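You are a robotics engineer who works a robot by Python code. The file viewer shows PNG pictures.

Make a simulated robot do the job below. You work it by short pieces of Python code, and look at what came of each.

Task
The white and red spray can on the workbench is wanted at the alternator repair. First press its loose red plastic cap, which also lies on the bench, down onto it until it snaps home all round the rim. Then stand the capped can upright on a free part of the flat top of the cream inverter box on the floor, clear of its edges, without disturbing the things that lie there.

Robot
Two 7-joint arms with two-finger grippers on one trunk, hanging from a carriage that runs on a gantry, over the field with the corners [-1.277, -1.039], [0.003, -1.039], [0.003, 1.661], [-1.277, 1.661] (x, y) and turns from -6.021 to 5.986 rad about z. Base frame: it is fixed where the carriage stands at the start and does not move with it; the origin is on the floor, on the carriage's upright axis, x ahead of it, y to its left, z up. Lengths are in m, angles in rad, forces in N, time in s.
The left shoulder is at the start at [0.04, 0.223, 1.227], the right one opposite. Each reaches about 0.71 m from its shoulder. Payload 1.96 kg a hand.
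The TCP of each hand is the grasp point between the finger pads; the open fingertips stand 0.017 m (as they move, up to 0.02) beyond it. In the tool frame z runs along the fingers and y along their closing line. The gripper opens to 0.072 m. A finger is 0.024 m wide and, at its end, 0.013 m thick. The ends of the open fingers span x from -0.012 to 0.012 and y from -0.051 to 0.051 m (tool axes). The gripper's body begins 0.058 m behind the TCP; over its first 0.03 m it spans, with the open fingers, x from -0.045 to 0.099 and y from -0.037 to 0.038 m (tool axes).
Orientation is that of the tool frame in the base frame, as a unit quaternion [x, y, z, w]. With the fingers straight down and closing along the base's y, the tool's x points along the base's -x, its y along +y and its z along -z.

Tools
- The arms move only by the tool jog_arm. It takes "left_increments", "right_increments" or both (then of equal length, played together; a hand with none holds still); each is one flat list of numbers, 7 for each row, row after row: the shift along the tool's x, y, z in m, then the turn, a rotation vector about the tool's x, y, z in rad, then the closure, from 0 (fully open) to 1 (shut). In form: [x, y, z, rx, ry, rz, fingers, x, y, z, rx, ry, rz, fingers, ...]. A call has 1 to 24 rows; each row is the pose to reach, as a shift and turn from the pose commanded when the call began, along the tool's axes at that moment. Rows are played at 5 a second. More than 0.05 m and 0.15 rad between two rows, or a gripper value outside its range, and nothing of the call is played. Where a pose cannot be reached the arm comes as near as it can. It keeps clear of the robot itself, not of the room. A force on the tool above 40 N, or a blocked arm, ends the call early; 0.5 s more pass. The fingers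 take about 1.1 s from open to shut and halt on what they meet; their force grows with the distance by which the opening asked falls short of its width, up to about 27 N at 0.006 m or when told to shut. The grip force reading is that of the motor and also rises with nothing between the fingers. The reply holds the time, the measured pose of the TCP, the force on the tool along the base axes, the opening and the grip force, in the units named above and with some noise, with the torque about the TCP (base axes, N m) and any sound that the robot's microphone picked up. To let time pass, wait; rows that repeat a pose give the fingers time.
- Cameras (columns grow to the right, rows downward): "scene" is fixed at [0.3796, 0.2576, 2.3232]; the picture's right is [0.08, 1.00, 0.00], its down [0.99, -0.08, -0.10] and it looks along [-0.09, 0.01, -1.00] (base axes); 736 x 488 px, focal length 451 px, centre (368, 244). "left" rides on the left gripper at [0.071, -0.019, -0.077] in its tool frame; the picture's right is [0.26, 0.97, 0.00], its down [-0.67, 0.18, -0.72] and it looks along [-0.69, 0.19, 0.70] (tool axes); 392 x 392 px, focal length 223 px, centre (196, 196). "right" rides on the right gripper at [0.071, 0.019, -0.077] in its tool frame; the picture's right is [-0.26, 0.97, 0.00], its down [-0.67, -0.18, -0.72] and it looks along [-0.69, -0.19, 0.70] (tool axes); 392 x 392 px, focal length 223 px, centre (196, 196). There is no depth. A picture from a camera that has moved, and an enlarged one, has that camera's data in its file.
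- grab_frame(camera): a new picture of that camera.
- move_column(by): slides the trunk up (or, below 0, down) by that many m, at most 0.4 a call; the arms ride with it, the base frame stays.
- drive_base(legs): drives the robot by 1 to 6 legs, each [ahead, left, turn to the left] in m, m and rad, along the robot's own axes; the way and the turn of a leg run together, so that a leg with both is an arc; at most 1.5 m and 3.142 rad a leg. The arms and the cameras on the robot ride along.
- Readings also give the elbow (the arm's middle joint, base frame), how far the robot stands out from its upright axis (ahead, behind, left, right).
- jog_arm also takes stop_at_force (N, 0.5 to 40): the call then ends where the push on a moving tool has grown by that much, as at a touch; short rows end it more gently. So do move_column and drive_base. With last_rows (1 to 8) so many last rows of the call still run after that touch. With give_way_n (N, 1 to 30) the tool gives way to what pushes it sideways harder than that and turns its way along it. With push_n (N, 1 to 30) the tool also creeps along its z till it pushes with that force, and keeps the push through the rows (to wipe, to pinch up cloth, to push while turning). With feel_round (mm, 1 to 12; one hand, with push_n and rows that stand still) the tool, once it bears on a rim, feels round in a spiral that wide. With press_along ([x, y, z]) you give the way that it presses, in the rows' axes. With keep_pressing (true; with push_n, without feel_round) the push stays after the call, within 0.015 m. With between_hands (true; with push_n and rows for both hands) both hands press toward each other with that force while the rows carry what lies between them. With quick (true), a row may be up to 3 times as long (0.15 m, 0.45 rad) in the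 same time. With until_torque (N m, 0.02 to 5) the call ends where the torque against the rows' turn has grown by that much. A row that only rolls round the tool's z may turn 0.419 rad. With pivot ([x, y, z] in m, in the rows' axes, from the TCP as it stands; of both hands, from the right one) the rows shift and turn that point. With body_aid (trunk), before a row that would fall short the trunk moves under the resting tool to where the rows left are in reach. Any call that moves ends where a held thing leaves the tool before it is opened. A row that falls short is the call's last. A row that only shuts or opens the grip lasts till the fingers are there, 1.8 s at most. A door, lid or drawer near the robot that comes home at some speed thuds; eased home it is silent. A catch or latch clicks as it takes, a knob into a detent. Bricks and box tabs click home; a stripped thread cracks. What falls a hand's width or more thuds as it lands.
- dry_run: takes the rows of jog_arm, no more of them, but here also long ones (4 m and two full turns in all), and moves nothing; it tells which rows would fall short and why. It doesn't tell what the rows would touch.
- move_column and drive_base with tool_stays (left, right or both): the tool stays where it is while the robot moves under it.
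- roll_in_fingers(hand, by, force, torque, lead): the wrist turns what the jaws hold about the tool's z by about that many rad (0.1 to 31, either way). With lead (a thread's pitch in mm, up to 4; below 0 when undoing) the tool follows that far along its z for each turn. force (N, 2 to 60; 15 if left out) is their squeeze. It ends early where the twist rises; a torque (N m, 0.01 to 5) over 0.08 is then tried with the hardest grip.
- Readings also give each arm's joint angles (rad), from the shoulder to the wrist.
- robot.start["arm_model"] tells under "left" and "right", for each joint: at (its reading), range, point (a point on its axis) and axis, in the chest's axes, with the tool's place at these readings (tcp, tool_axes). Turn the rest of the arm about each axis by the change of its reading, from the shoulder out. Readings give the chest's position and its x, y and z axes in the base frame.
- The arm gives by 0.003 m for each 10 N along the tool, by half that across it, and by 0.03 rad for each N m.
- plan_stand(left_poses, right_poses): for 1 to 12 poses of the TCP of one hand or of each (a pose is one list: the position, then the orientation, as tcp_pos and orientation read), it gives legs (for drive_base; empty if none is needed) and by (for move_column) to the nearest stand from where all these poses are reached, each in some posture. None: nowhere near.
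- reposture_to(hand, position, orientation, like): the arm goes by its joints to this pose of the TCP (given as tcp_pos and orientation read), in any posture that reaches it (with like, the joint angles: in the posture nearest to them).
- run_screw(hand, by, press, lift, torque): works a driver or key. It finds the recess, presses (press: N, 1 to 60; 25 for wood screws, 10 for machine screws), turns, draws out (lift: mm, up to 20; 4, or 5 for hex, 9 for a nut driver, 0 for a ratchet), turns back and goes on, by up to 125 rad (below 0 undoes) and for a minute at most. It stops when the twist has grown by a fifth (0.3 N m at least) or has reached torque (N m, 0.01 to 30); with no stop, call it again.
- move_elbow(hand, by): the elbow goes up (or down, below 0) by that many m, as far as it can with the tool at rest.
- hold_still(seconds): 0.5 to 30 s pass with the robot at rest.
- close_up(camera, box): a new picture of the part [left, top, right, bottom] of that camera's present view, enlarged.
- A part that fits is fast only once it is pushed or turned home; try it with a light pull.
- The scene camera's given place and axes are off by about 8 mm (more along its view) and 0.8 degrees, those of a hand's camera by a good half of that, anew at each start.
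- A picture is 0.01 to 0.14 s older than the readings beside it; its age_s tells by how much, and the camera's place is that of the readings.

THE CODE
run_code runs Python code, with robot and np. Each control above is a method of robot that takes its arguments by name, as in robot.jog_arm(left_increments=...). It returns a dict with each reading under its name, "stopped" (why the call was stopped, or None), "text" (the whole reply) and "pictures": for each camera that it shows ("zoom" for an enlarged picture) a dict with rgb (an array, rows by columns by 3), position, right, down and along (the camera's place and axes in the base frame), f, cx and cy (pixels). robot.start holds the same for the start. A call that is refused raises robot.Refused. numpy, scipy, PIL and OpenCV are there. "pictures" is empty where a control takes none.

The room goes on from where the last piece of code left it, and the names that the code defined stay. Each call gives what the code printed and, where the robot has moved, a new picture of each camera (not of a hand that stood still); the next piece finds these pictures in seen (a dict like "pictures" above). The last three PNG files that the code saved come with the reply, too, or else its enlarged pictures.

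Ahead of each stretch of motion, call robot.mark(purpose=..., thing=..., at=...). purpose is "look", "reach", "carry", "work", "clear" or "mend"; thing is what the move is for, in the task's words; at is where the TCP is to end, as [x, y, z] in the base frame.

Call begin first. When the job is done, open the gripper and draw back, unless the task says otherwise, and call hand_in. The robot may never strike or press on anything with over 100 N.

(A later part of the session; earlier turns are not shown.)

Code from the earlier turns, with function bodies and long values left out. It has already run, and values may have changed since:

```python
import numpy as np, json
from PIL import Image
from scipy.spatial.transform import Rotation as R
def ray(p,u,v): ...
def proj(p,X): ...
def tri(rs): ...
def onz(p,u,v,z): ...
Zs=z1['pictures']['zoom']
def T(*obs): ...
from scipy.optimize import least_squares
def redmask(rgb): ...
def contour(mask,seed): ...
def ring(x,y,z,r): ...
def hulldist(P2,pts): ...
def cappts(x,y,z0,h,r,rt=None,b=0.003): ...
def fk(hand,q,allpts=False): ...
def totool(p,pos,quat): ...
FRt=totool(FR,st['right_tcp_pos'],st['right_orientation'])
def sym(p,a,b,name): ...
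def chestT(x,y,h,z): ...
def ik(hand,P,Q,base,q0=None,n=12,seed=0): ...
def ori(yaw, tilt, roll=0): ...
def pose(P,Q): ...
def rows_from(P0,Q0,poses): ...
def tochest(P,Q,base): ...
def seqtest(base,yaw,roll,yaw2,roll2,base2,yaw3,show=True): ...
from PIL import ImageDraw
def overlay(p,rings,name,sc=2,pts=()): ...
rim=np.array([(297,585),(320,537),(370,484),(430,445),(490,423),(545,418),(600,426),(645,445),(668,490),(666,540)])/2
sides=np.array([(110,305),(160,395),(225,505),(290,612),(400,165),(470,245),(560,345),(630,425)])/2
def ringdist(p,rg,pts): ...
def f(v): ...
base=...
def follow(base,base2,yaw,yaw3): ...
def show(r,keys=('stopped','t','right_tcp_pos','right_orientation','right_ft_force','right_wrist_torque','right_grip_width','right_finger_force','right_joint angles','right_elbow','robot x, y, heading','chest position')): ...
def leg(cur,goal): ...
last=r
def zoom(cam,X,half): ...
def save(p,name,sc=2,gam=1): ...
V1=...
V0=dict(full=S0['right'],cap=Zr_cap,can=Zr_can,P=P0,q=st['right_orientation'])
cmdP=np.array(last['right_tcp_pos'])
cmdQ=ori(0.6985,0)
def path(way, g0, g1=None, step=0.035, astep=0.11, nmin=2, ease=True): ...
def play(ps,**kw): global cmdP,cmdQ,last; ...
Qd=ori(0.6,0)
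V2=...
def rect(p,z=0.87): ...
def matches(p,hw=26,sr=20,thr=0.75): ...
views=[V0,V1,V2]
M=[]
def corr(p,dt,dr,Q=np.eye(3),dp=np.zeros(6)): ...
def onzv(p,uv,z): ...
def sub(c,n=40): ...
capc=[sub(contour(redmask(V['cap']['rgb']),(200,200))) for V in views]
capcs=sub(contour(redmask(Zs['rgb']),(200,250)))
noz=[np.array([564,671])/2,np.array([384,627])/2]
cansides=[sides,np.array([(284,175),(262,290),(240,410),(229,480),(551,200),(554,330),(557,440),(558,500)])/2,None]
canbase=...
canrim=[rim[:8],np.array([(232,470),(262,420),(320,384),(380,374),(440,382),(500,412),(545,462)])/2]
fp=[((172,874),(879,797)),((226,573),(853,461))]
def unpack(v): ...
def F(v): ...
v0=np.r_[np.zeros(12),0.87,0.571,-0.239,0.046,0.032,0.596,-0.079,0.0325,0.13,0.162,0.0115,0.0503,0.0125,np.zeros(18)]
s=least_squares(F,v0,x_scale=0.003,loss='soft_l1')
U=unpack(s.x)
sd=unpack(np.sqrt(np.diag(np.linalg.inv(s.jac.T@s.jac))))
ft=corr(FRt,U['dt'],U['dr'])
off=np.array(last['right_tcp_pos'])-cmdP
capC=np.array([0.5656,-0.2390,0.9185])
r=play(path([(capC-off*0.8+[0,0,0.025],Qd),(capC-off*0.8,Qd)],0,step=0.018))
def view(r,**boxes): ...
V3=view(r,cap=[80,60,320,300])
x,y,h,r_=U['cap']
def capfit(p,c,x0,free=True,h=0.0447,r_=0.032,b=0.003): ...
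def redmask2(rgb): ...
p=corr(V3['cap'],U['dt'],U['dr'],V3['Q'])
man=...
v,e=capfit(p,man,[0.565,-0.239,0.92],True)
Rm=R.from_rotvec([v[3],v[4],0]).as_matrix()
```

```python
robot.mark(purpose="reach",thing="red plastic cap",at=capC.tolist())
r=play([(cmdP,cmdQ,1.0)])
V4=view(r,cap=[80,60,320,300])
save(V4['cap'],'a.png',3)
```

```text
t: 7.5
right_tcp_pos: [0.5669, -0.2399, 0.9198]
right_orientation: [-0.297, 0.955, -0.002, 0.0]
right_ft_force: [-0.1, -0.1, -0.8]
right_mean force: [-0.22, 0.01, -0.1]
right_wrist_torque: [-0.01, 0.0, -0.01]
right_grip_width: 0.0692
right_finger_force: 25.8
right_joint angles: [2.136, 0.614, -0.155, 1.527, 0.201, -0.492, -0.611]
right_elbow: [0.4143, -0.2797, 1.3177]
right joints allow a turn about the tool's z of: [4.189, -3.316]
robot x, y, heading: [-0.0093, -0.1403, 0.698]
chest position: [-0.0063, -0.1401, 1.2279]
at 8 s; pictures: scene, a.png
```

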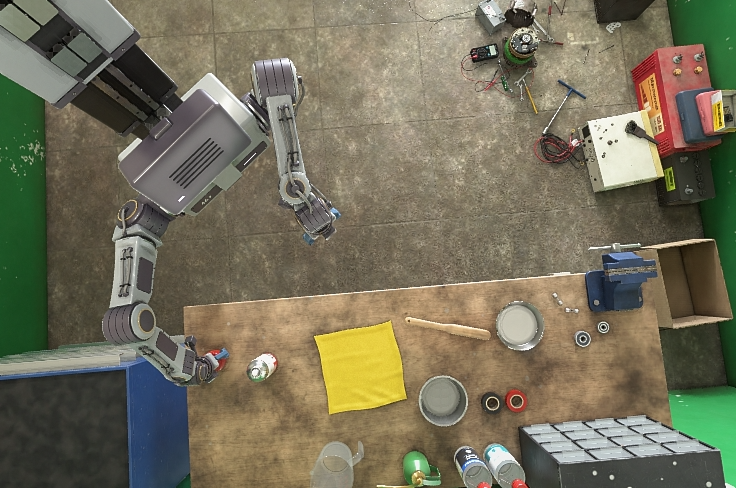

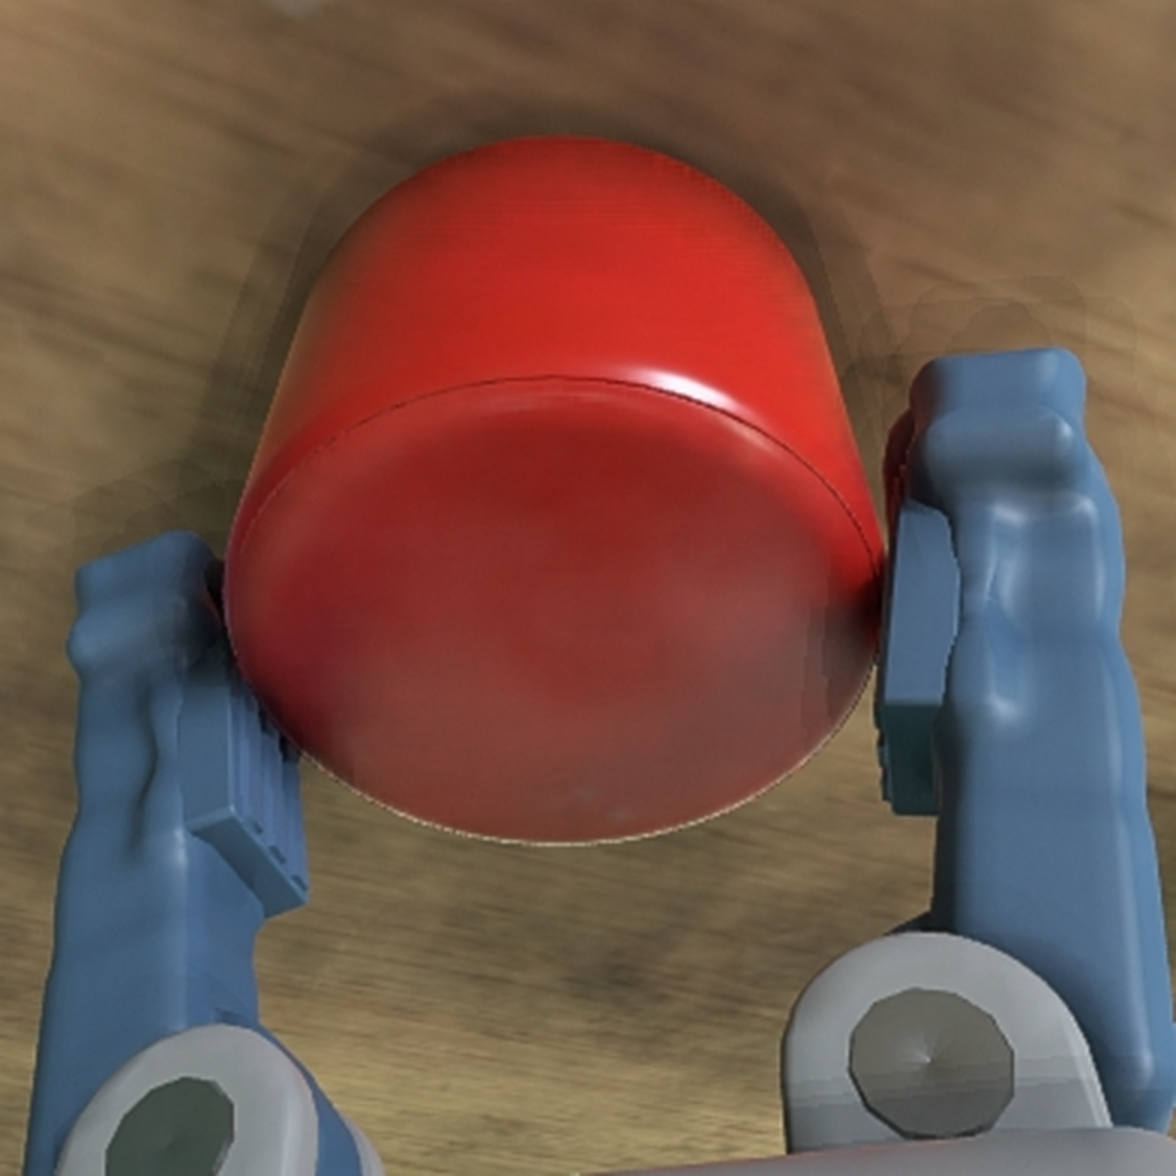

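```python
robot.mark(purpose="carry",thing="red plastic cap",at=[0.590,-0.081,1.05])
s0=cmdP.copy()
way=[(s0+[0,0,0.04],Qd),([0.569,-0.228,1.02],Qd),([0.574,-0.203,1.075],Qd),([0.580,-0.165,1.103],Qd),([0.586,-0.12,1.108],Qd),([0.5903,-0.0815,1.10],Qd)]
r=play(path(way,1.0,step=0.028))
V5=view(r,cap=[80,60,320,300],can=[110,0,310,200])
p=corr(V5['can'],U['dt'],U['dr'],V5['Q']);x,y,r_,hr,hn=U['can']
save(V5['cap'],'a.png',3)
overlay(p,[ring(x,y,U['zb'],r_),ring(x,y,U['zb']+hr,r_)],'b.png',sc=3)
```

```text
t: 10.9
right_tcp_pos: [0.5923, -0.0805, 1.0996]
right_orientation: [-0.297, 0.955, -0.002, 0.0]
right_ft_force: [1.0, -0.4, 0.0]
right_wrist_torque: [-0.02, 0.01, -0.01]
right_grip_width: 0.0692
right_finger_force: 25.9
right_joint angles: [2.288, 0.239, -0.007, 1.173, 0.332, -1.077, -0.386]
right_elbow: [0.3679, -0.1991, 1.3723]
right joints allow a turn about the tool's z of: [4.189, -4.014]
robot x, y, heading: [-0.0093, -0.1403, 0.698]
chest position: [-0.0063, -0.1402, 1.2279]
at 11 s; pictures: scene, right, a.png, b.png
```

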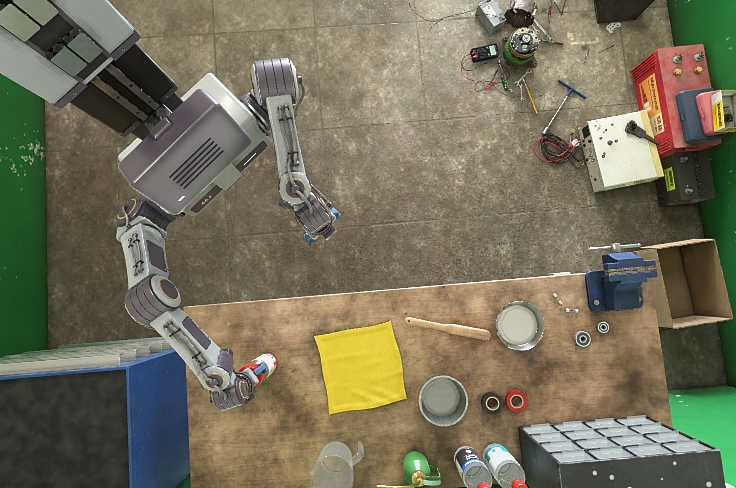

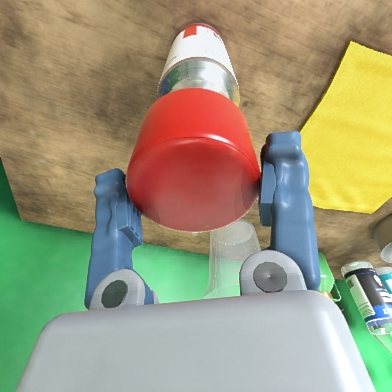

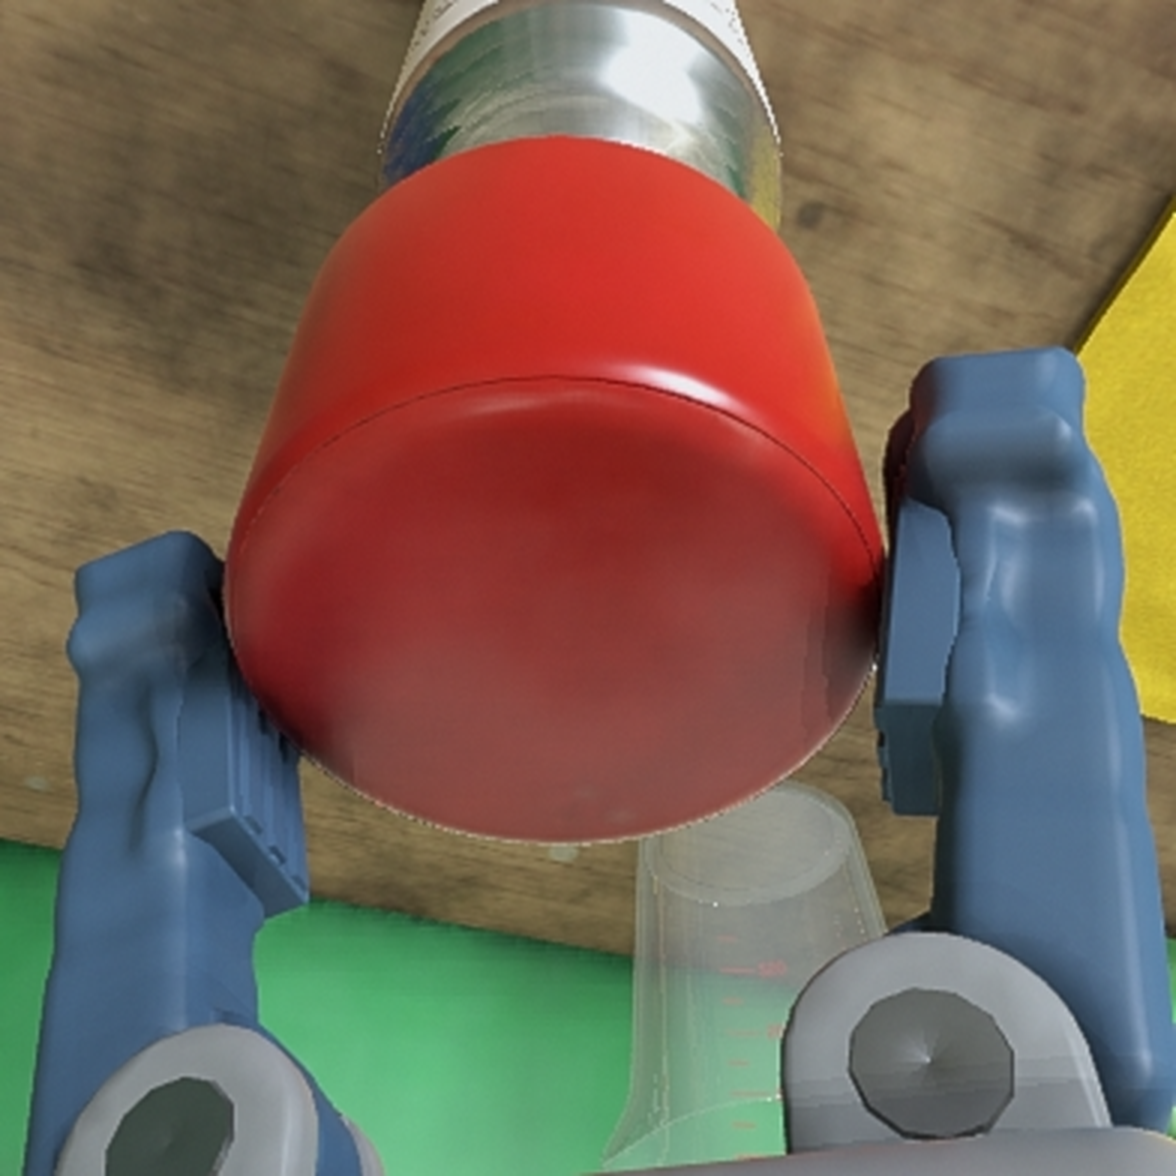

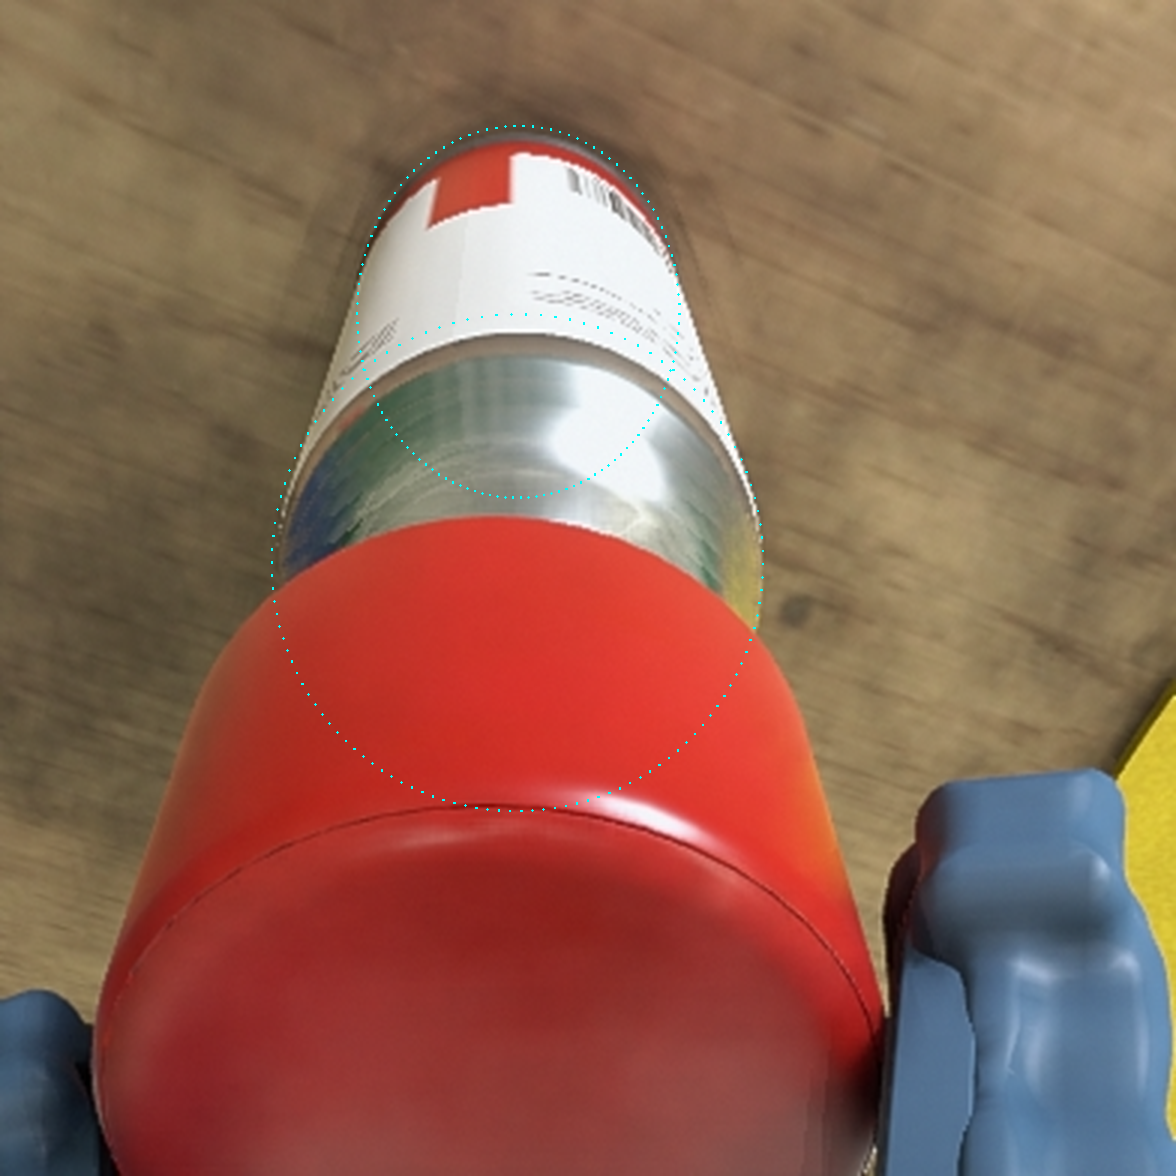

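```python
V5['rim']=robot.close_up(camera='right',box=[150,15,250,115])['pictures']['zoom']
from scipy.ndimage import map_coordinates, gaussian_filter1d
def snap(p,pts,kind,w=5,ch=None):
    # refine a polyline of rough points to edges/dark lines along its normals
    pts=np.array(pts,float);d=np.r_[0,np.cumsum(np.linalg.norm(np.diff(pts,axis=0),axis=1))]
    from scipy.interpolate import CubicSpline
    cs=CubicSpline(d,pts);t=np.linspace(0,d[-1],24);P=cs(t);Tn=cs(t,1);Tn/=np.linalg.norm(Tn,axis=1)[:,None];N=Tn[:,::-1]*[1,-1]
    f=p['rgb'].astype(float);im=f.mean(2) if ch is None else ch(f);o=np.arange(-w,w+.01,.25);out=[]
    for a,n,tn in zip(P,N,Tn):
        pr=np.mean([map_coordinates(im,[a[1]+o*n[1]+k*tn[1]-.5,a[0]+o*n[0]+k*tn[0]-.5],order=1) for k in(-1.5,0,1.5)],0)
        g=gaussian_filter1d(pr,3,order=2) if kind=='dark' else np.abs(gaussian_filter1d(pr,2.5,order=1))
        out.append(a+o[g.argmax()]*n)
    return np.array(out)
redch=lambda f:f[...,0]-f[...,1]
save(V5['rim'],'a.png',3)
V5['line']=snap(V5['cap'],np.array([(255,510),(330,442),(430,395),(555,376),(680,393),(790,448),(862,525)])/3,'dark',w=4)
V5['sil']=np.vstack([snap(V5['cap'],np.array(a)/3,'edge',w=4,ch=redch) for a in([(310,290),(370,203),(460,153),(560,135),(670,156),(770,222),(812,305)],[(238,510),(272,400),(305,300)],[(815,315),(842,410),(872,520)],[(320,765),(430,825),(560,845),(700,823),(830,738)])])
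V2['line']=snap(V2['cap'],np.array([(150,355),(200,272),(300,208),(410,187),(520,208),(620,280),(672,375)])/2,'dark',w=4)
V1['line']=snap(V1['cap'],np.array([(175,223),(280,196),(400,228),(500,303),(565,405),(589,520)])/2,'dark',w=4)
V0['line']=snap(V0['cap'],np.array([(208,480),(245,408),(330,345),(430,323),(520,345),(575,395)])/2,'dark',w=4)
def ptsov(p,pts,name,sc=3):
    im=Image.fromarray(p['rgb']).resize((p['rgb'].shape[1]*sc,p['rgb'].shape[0]*sc),Image.LANCZOS);d=ImageDraw.Draw(im)
    for u,v in np.vstack(pts)*sc:d.ellipse([u-1.5,v-1.5,u+1.5,v+1.5],fill=(0,255,255))
    im.save(name)
ptsov(V5['cap'],[V5['line'],V5['sil']],'b.png')
th=np.linspace(0,2*np.pi,240,endpoint=False)
def CC(V,k):return corr(V[k],U['dt'],U['dr'],V['Q'])
def capshape(h,r0,r1,b):
    return np.vstack([ring(0,0,0,r0)]+[ring(0,0,h-b+b*np.sin(a),r1-b+b*np.cos(a)) for a in np.linspace(0,np.pi/2,5)])
def G(v):
    h,r0,r1,b,rl,dl=v[:6];sh=capshape(h,r0,r1,b);ln=ring(0,0,h-dl,rl);out=[]
    for vi,V in enumerate(views):
        c0=np.r_[v[6+2*vi:8+2*vi],U['zb']];p=CC(V,'cap');out+=[hulldist(proj(p,sh+c0),capc[vi]),hulldist(proj(p,ln+c0),V['line'])]
    Rm=R.from_rotvec([v[15],v[16],0]).as_matrix();p=CC(V5,'cap')
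    out+=[hulldist(proj(p,sh@Rm.T+v[12:15]),V5['sil']),hulldist(proj(p,ln@Rm.T+v[12:15]),V5['line'])]
    return np.concatenate(out)
s=least_squares(G,[0.045,0.032,0.032,0.003,0.030,0.0,*[0.565,-0.239]*3,0.591,-0.08,1.054,0,0],x_scale=0.003,loss='soft_l1');CP=s.x
print(np.round(s.x,4),np.std(s.fun));print(np.round(np.sqrt(np.diag(np.linalg.inv(s.jac.T@s.jac))),4))
print('cap bottom in tool',V5['Q'].T@(CP[12:15]-V5['P']))
```

```text
[ 4.3900e-02  3.2400e-02  3.1900e-02  2.5000e-03  3.0700e-02 -7.0000e-04
  5.6530e-01 -2.4070e-01  5.6550e-01 -2.3820e-01  5.6610e-01 -2.3890e-01
  5.9320e-01 -8.2000e-02  1.0578e+00  2.0000e-04 -4.0000e-03] 0.8381074324259186
[0.0009 0.0001 0.0001 0.0015 0.0001 0.001  0.0002 0.0001 0.0001 0.0001
 0.0001 0.0001 0.0002 0.0001 0.0003 0.0026 0.0028]
cap bottom in tool [ 4.17048685e-05 -1.63742638e-03  4.18379251e-02]
at 11 s; pictures: a.png, b.png
```

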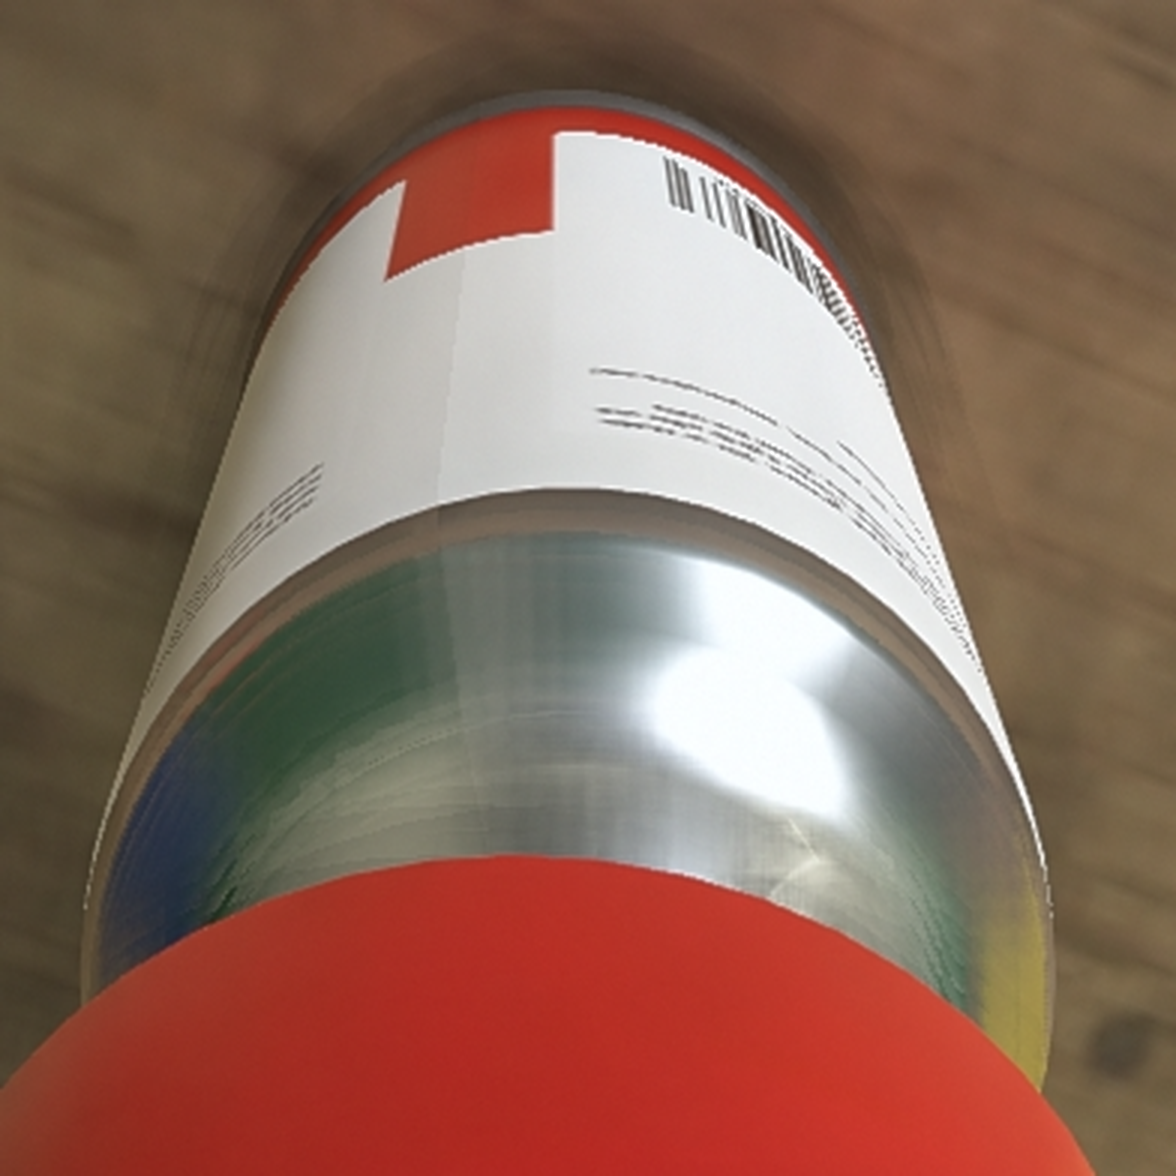

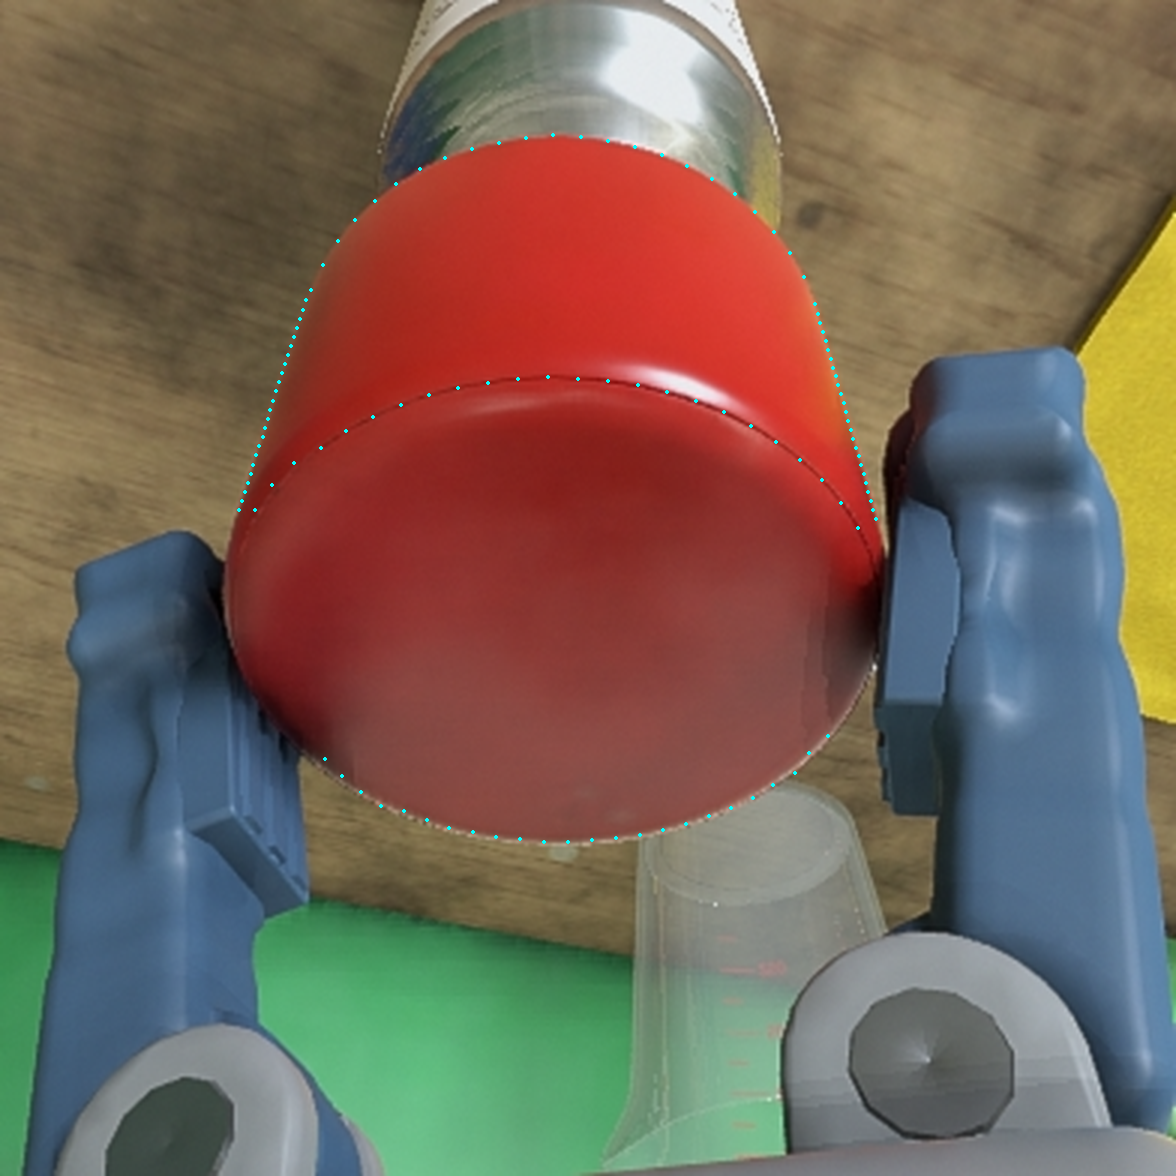

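```python
blue=lambda f:f[...,2]
V5['top']=snap(V5['rim'],np.array([(110,825),(170,700),(280,580),(420,510),(570,488),(720,520),(860,605),(975,730),(1030,835)])/3,'edge',w=4,ch=blue)
V5['side']=np.vstack([snap(V5['rim'],np.array(a)/3,'edge',w=4,ch=blue) for a in([(245,385),(185,570),(105,820)],[(893,405),(955,585),(1030,805)])])
V5['bot']=snap(V5['rim'],np.array([(330,220),(400,160),(480,120),(565,106),(660,122),(750,170),(815,240)])/3,'edge',w=4,ch=redch)
V1['top']=snap(V1['can'],np.array([(236,458),(262,420),(320,384),(380,374),(440,382),(500,412),(545,462)])/2,'edge',w=4,ch=blue)
V1['side']=np.vstack([snap(V1['can'],np.array(a)/2,'edge',w=4,ch=blue) for a in([(280,200),(260,300),(236,430)],[(552,260),(555,360),(557,460)])])
V1['bot']=snap(V1['can'],np.array([(298,135),(330,97),(370,75),(415,69),(470,80),(515,112),(540,152)])/2,'edge',w=3,ch=redch)
V0['top']=snap(V0['can'],np.array([(297,575),(320,533),(370,482),(430,444),(490,423),(545,418),(600,426),(635,440)])/2,'edge',w=4,ch=blue)
V0['side']=np.vstack([snap(V0['can'],np.array(a)/2,'edge',w=4,ch=blue) for a in([(160,395),(225,505),(280,595)],[(425,192),(510,290),(620,412)])])
V0['bot']=snap(V0['can'],np.array([(115,168),(150,132),(200,101),(260,84),(315,89),(345,104)])/2,'edge',w=3,ch=redch)
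CV=[(V0,'can'),(V1,'can'),(V5,'rim')]
def H(v,shared=False):
    r_,h0,h1=v[:3];out=[]
    for i,(V,k) in enumerate(CV):
        x,y=v[3+2*i:5+2*i];p=CC(V,k);a=ring(x,y,U['zb']+h0,r_);b=ring(x,y,U['zb']+h1,r_)
        out+=[hulldist(proj(p,b),V['top']),hulldist(proj(p,np.vstack([a,b])),V['side']),hulldist(proj(p,a),V['bot'])]
    out.append([(v[3]-v[7])/0.0005,(v[5]-v[7])/0.0005])
    return np.concatenate(out)
s=least_squares(H,[0.032,0.004,0.126,*[0.59,-0.081]*3],x_scale=0.003,loss='soft_l1');CN=s.x
np.set_printoptions(suppress=True,linewidth=150)
print(np.round(s.x,4),np.std(s.fun));print(np.round(np.sqrt(np.diag(np.linalg.inv(s.jac.T@s.jac))),4))
x,y=CN[7:9]
overlay(CC(V5,'rim'),[ring(x,y,U['zb']+CN[1],CN[0]),ring(x,y,U['zb']+CN[2],CN[0])],'a.png',sc=3)
print('cap minus can',CP[12:14]-CN[7:9],'gap',CP[14]-U['zb']-CN[2])
print(cmdP,V5['P'],V5['cap']['position']-V5['Q']@np.array([0.071,0.019,-0.077]))
```

```text
[ 0.0318  0.0098  0.1304  0.5864 -0.0849  0.5882 -0.0809  0.5909 -0.0806] 1.0501409503423464
[0.0002 0.0019 0.0013 0.0015 0.0009 0.001  0.0004 0.0004 0.0002]
cap minus can [ 0.00236555 -0.00147502] gap 0.05213895542406616
[ 0.5903 -0.0815  1.1   ] [ 0.5923 -0.0805  1.0996] [ 0.59314432 -0.08117619  1.09988885]
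at 11 s; pictures: a.png
```

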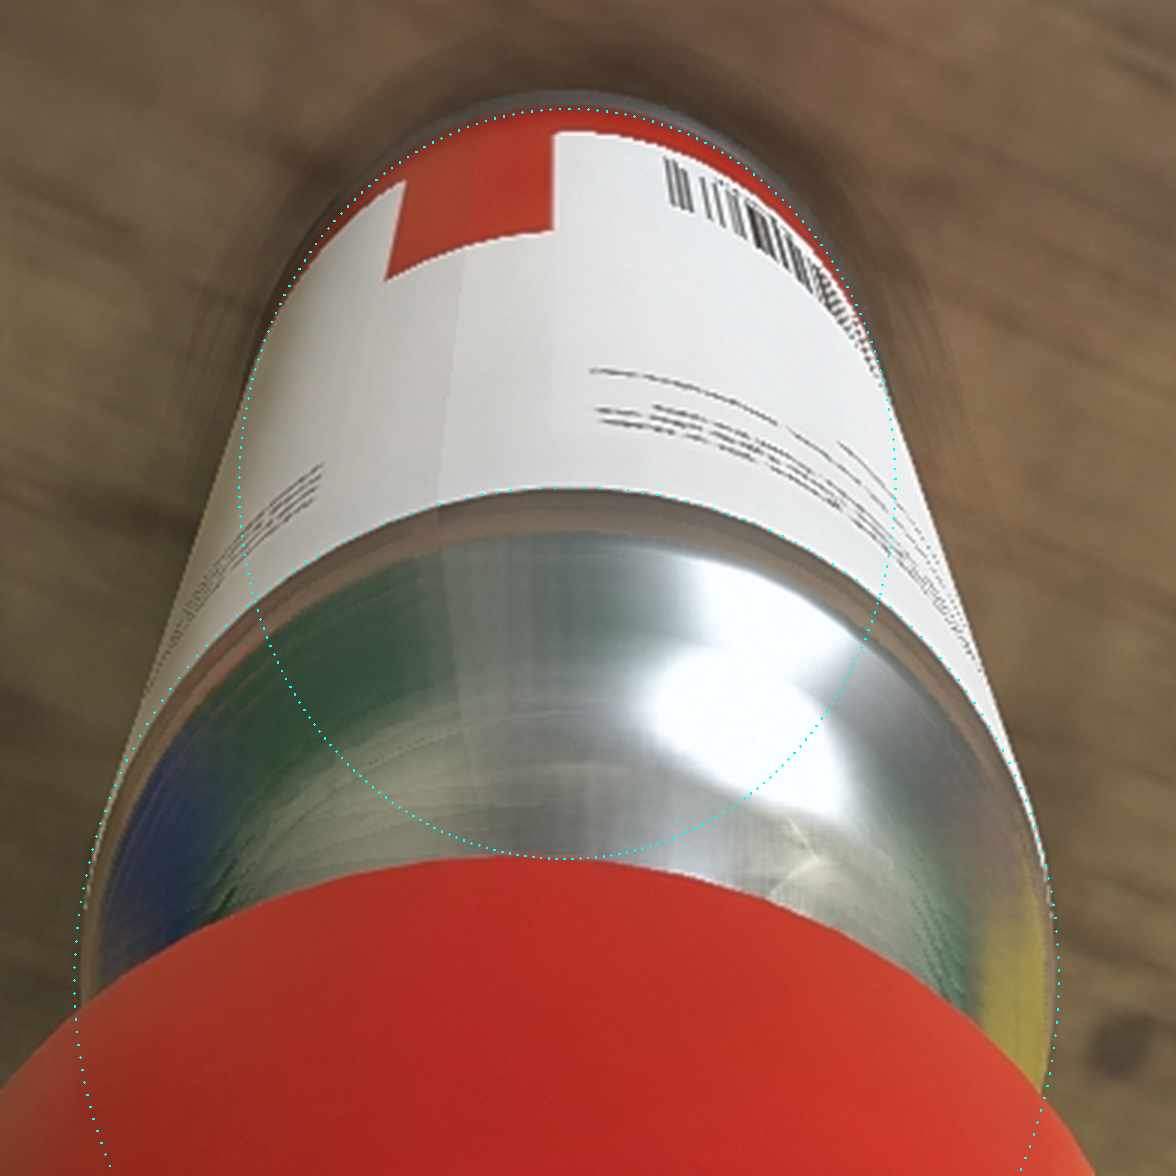

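```python
V5['z1']=robot.close_up(camera='right',box=[192,0,392,200])['pictures']['zoom']
V5['z2']=robot.close_up(camera='right',box=[0,0,200,200])['pictures']['zoom']
views=[V0,V1,V2,V5]
M=[m for m in M if m[0]<3]
for k in('full','can','z1','z2'):
    m=matches(V5[k]);print(k,len(m))
    if len(m):M.append((3,k,m))
Tc={(0,'can'):np.array([(221,277),(281,238),(152,178),(210,133)])/2,(1,'can'):np.array([(348,191),(410,184),(360,102),(418,93)])/2,(3,'rim'):np.array([(386,281),(553,230),(405,180),(556,133)])/3}
names=dict(dt=3,dr=3,st=3,sr=3,zb=1,cap=2,cs=6,held=5,can=2,ns=4,T=4,tip=3,dp=24)
def unpack2(v):
    o={};i=0
    for k,n in names.items():o[k]=v[i:i+n];i+=n
    o['zb']=o['zb'][0];o['dp']=o['dp'].reshape(-1,6);return o
def F2(v):
    u=unpack2(v);out=[u['dt']/0.003,u['dr']/0.006,u['st']/0.007,u['sr']/0.01,(u['dp'][:,:3]/0.0008).ravel(),(u['dp'][:,3:]/0.002).ravel()]
    sc=corr(Zs,u['st'],u['sr']);cache={};zb=u['zb']
    def C(vi,k):
        if (vi,k) not in cache:cache[vi,k]=corr(views[vi][k],u['dt'],u['dr'],views[vi]['Q'],u['dp'][vi])
        return cache[vi,k]
    for vi,k,m in M:
        if len(m)<5:continue
        out.append(((onzv(sc,m[:,:2],zb)-onzv(C(vi,k),m[:,2:4],zb))[:,:2]/0.0006).ravel())
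    h,r0,r1,b,rl,dl=u['cs'];sh=capshape(h,r0,r1,b);ln=ring(0,0,h-dl,rl);c0=np.r_[u['cap'],zb];out.append([(b-0.003)/0.001,dl/0.001])
    for vi in range(3):out+=[hulldist(proj(C(vi,'cap'),sh+c0),capc[vi])/2,hulldist(proj(C(vi,'cap'),ln+c0),views[vi]['line'])/1.5]
    out.append(hulldist(proj(sc,sh+c0),capcs)/2)
    Rm=R.from_rotvec([*u['held'][3:],0]).as_matrix();p=C(3,'cap')
    out+=[hulldist(proj(p,sh@Rm.T+u['held'][:3]),V5['sil'])/2,hulldist(proj(p,ln@Rm.T+u['held'][:3]),V5['line'])/1.5]
    x,y=u['can'];r_,h0,h1,hn=u['ns'];a=ring(x,y,zb+h0,r_);b=ring(x,y,zb+h1,r_)
    a1,a2,t1,t2=u['T'];Tp=np.array([[x+r_*np.cos(aa),y+r_*np.sin(aa),zb+tt] for aa,tt in((a1,t1),(a2,t1),(a1,t2),(a2,t2))])
    for (vi,k),tc in Tc.items():
        p=C(vi,k);V=views[vi]
        out+=[hulldist(proj(p,b),V['top'])/1.5,hulldist(proj(p,np.vstack([a,b])),V['side'])/2,hulldist(proj(p,a),V['bot'])/1.5,(proj(p,Tp)-tc).ravel()/0.8]
        if vi<2:out.append((proj(p,[x,y,zb+hn])-noz[vi])/1.5)
    out.append((proj(sc,[x,y,zb+hn])-[460,323])/1.)
    ft=corr(FRt,u['dt'],u['dr']);Mi=np.array([1,-1,1.])
    for a,b in fp:
        o1,d1=ray(ft,a[0]/3,a[1]/3);o2,d2=ray(ft,b[0]/3,b[1]/3);n=np.cross(d1*Mi,d2);out.append([(o2-o1*Mi)@n/np.linalg.norm(n)/0.0004])
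    t=u['tip'];out+=[(t-[0.0115,0.0503,0.0125])/[0.001,0.0007,0.002],(proj(ft,t)-np.array([1042,150])/3)/3,(proj(ft,t*Mi)-np.array([76,355])/3)/3]
    return np.concatenate(out)
v0=np.r_[U['dt'],U['dr'],U['st'],U['sr'],U['zb'],0.5655,-0.239,CP[:6],CP[12:17],0.590,-0.081,0.032,0.005,0.126,0.16,3.6,3.2,0.04,0.015,U['tip'],np.zeros(24)]
s=least_squares(F2,v0,x_scale=0.003,loss='soft_l1',max_nfev=40);U2=unpack2(s.x)
cov=np.linalg.inv(s.jac.T@s.jac);sd=unpack2(np.sqrt(np.diag(cov)))
for k in U2:print(k,np.round(U2[k],4),'+-',np.round(sd[k],4) if k!='dp' else '')
print(np.std(s.fun),'cap-can',U2['held'][:2]-U2['can'],'gap',U2['held'][2]-U2['zb']-U2['ns'][2])
p=corr(V5['rim'],U2['dt'],U2['dr'],V5['Q'],U2['dp'][3]);x,y=U2['can']
overlay(p,[ring(x,y,U2['zb']+U2['ns'][1],U2['ns'][0]),ring(x,y,U2['zb']+U2['ns'][2],U2['ns'][0])],'a.png',sc=3)
```

```text
full 33
can 5
z1 4
z2 28
dt [0.0002 0.0009 0.0023] +- [0.0017 0.0009 0.0025]
dr [ 0.0027 -0.0002 -0.0015] +- [0.0014 0.0014 0.0036]
st [ 0.0032 -0.0042  0.0068] +- [0.0035 0.0033 0.0046]
sr [ 0.0022  0.0018 -0.0015] +- [0.0021 0.002  0.0036]
zb 0.8745 +- 0.0028
cap [ 0.5674 -0.2383] +- [0.0018 0.0012]
cs [ 0.0443  0.0324  0.0319  0.0032  0.0308 -0.0003] +- [0.0006 0.0002 0.0001 0.0008 0.0002 0.0006]
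held [ 0.594  -0.0818  1.056   0.0027 -0.0031] +- [0.0018 0.0012 0.0027 0.0043 0.004 ]
can [ 0.5929 -0.0798] +- [0.0018 0.0012]
ns [0.0323 0.0047 0.1268 0.1593] +- [0.0001 0.0004 0.0005 0.0008]
T [3.9335 3.5169 0.0572 0.0169] +- [0.0056 0.0055 0.0005 0.0005]
tip [0.0123 0.0511 0.0121] +- [0.0013 0.0011 0.0019]
dp [[ 0.0004  0.0021  0.0004  0.0016  0.0013 -0.0003]
 [ 0.0001 -0.0007  0.0007 -0.0011 -0.0005  0.0009]
 [-0.0001  0.0002 -0.0004 -0.0002 -0.0013 -0.0011]
 [-0.0004 -0.0004 -0.0009  0.0004 -0.0002  0.001 ]] +- 
0.39746143372224185 cap-can [ 0.00115547 -0.00203385] gap 0.05468033640863204
at 11 s; pictures: a.png
```

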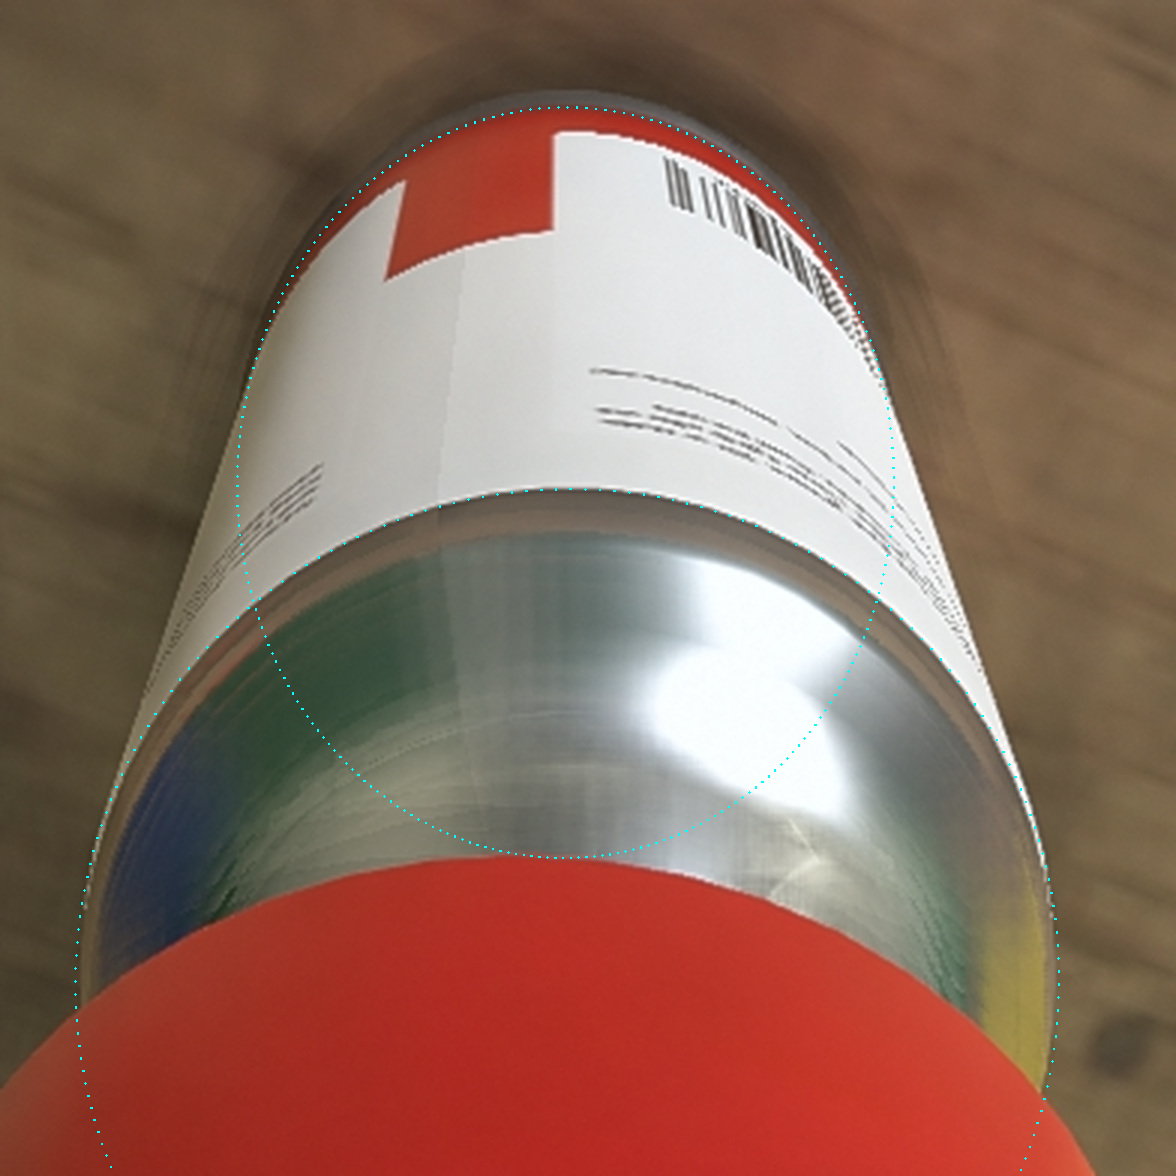

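```python
robot.mark(purpose="carry",thing="red plastic cap",at=[0.591,-0.079,1.047])
s0=cmdP.copy();d=np.array([-0.0013,0.0019,0])
r=play(path([(s0+d+[0,0,-0.014],Qd),(s0+d+[0,0,-0.043],Qd)],1.0,step=0.011))
V6=view(r,cap=[80,60,320,300],rim=[125,15,275,165])
save(V6['rim'],'a.png',3)
```

```text
t: 12.4
right_tcp_pos: [0.5901, -0.0777, 1.0588]
right_orientation: [-0.297, 0.955, -0.001, 0.001]
right_ft_force: [0.3, 1.1, -0.1]
right_wrist_torque: [-0.01, 0.0, 0.05]
right_grip_width: 0.0692
right_finger_force: 26.3
right_joint angles: [2.21, 0.257, 0.021, 1.19, 0.312, -0.981, -0.363]
right_elbow: [0.3772, -0.1923, 1.3531]
right joints allow a turn about the tool's z of: [4.189, -4.014]
robot x, y, heading: [-0.0093, -0.1403, 0.698]
chest position: [-0.0063, -0.1402, 1.2279]
at 12 s; pictures: scene, right, a.png
```

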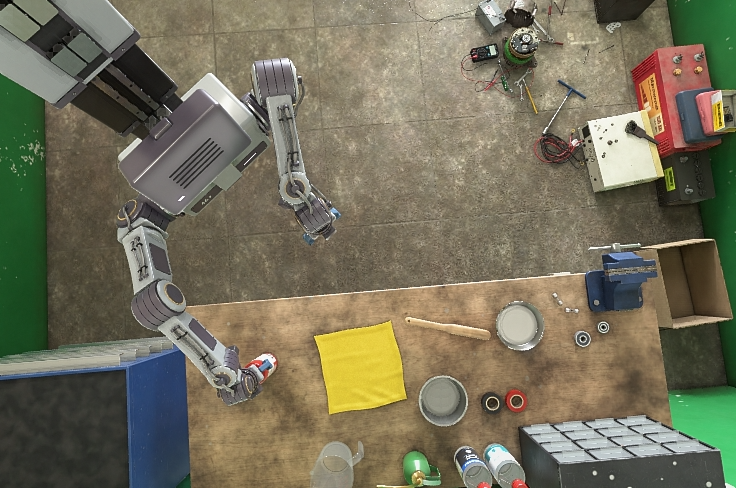

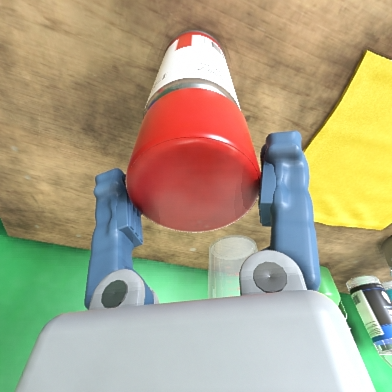

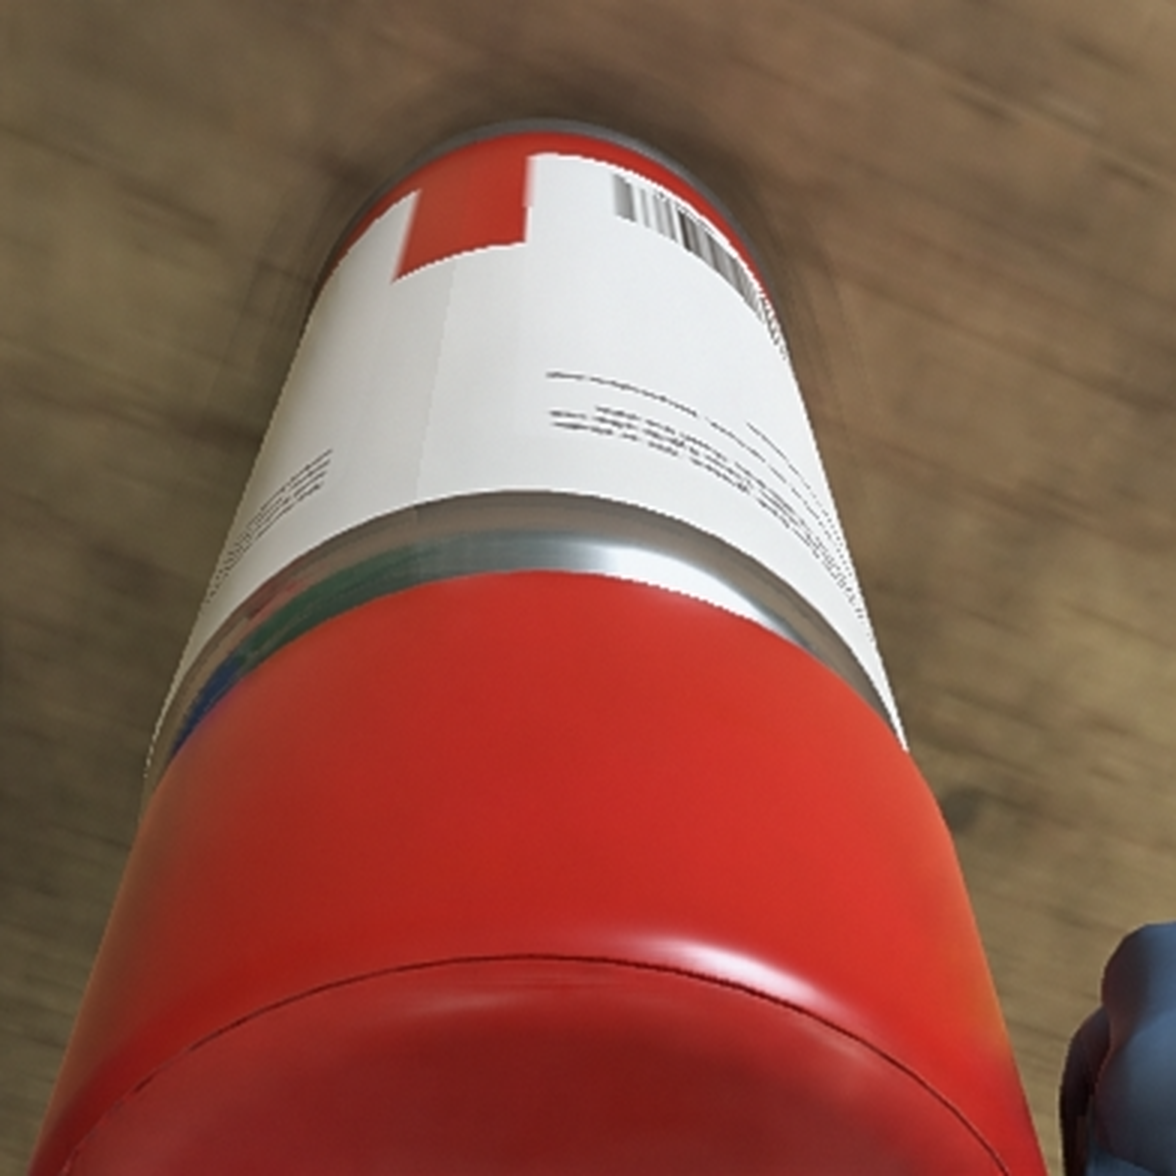

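```python
def CC(V,k):return corr(V[k],U2['dt'],U2['dr'],V['Q'])
V6['top']=snap(V6['rim'],np.array([(165,720),(215,635),(300,556),(420,504),(535,490),(660,513),(780,585),(870,685)])/3,'edge',w=4,ch=blue)
V6['side']=np.vstack([snap(V6['rim'],np.array(a)/3,'edge',w=4,ch=blue) for a in([(295,340),(235,515),(165,715)],[(800,385),(850,555),(900,725)])])
V6['bot']=snap(V6['rim'],np.array([(345,230),(400,178),(470,143),(545,132),(630,148),(700,195),(750,252)])/3,'edge',w=4,ch=redch)
V6['line']=snap(V6['cap'],V5['line'][::3],'dark',w=3)
V6['sil']=np.vstack([snap(V6['cap'],V5['sil'][24*i:24*i+24][[0,4,8,12,16,20,23]],'edge',w=3,ch=redch) for i in range(4)])
def fitcap(V,x0):
    h,r0,r1,b,rl,dl=U2['cs'];sh=capshape(h,r0,r1,b);ln=ring(0,0,h-dl,rl);p=CC(V,'cap')
    def f(v):
        Rm=R.from_rotvec([v[3],v[4],0]).as_matrix()
        return np.r_[hulldist(proj(p,sh@Rm.T+v[:3]),V['sil']),hulldist(proj(p,ln@Rm.T+v[:3]),V['line'])]
    s=least_squares(f,np.r_[x0,0,0],x_scale=0.003,loss='soft_l1');return s.x,np.std(s.fun)
def fitcan(V,tc):
    r_,h0,h1,hn=U2['ns'];p=CC(V,'rim');a1,a2,t1,t2=U2['T']
    def f(v):
        x,y,zb,da=v;a=ring(x,y,zb+h0,r_);b=ring(x,y,zb+h1,r_)
        Tp=np.array([[x+r_*np.cos(aa+da),y+r_*np.sin(aa+da),zb+tt] for aa,tt in((a1,t1),(a2,t1),(a1,t2),(a2,t2))])
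        return np.r_[hulldist(proj(p,b),V['top']),hulldist(proj(p,np.vstack([a,b])),V['side']),hulldist(proj(p,a),V['bot']),(proj(p,Tp)-tc).ravel()]
    s=least_squares(f,[0.5929,-0.0798,0.8745,0],x_scale=0.003,loss='soft_l1');return s.x,np.std(s.fun)
cp,e=fitcap(V6,[0.592,-0.08,1.014]);cn,e2=fitcan(V6,np.array([(395,281),(527,241),(418,189),(533,155)])/3)
print(np.round(cp,4),e,np.round(cn,4),e2,'offset',cp[:2]-cn[:2],'gap',cp[2]-cn[2]-U2['ns'][2])
```

```text
[ 0.5923 -0.0774  1.0148  0.0016 -0.0015] 0.524223060837599 [ 0.592  -0.0789  0.8756 -0.0033] 0.29717115330474175 offset [0.00031176 0.0014707 ] gap 0.012371317974863044
at 12 s; pictures: none, as the robot has not moved
```

```python
robot.mark(purpose="work",thing="red plastic cap",at=[0.590,-0.079,1.046])
s0=cmdP.copy();d=np.array([-0.0003,-0.0013,0])
ps=[(s0+d+[0,0,-0.002*k],Qd,1.0) for k in range(1,11)]
r=play(ps,stop_at_force=5)
V7=view(r,cap=[80,60,320,300],rim=[125,15,275,165])
save(V7['rim'],'a.png',3)
```

```text
t: 14.3
right_tcp_pos: [0.5899, -0.0797, 1.0486]
right_orientation: [-0.297, 0.955, 0.0, 0.001]
right_ft_force: [0.5, 0.8, 1.4]
right_wrist_torque: [0.03, -0.04, 0.03]
right_grip_width: 0.0692
right_finger_force: 26.4
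right_joint angles: [2.197, 0.265, 0.023, 1.206, 0.307, -0.953, -0.361]
right_elbow: [0.378, -0.1945, 1.3517]
right joints allow a turn about the tool's z of: [4.189, -3.84]
robot x, y, heading: [-0.0093, -0.1403, 0.698]
chest position: [-0.0063, -0.1401, 1.2278]
stopped in row 7 (right hand): the force on the tool changed by as much as was asked; the commanded pose now lies on the row's line, as far along as the tool got
at 14 s; pictures: scene, right, a.png
```

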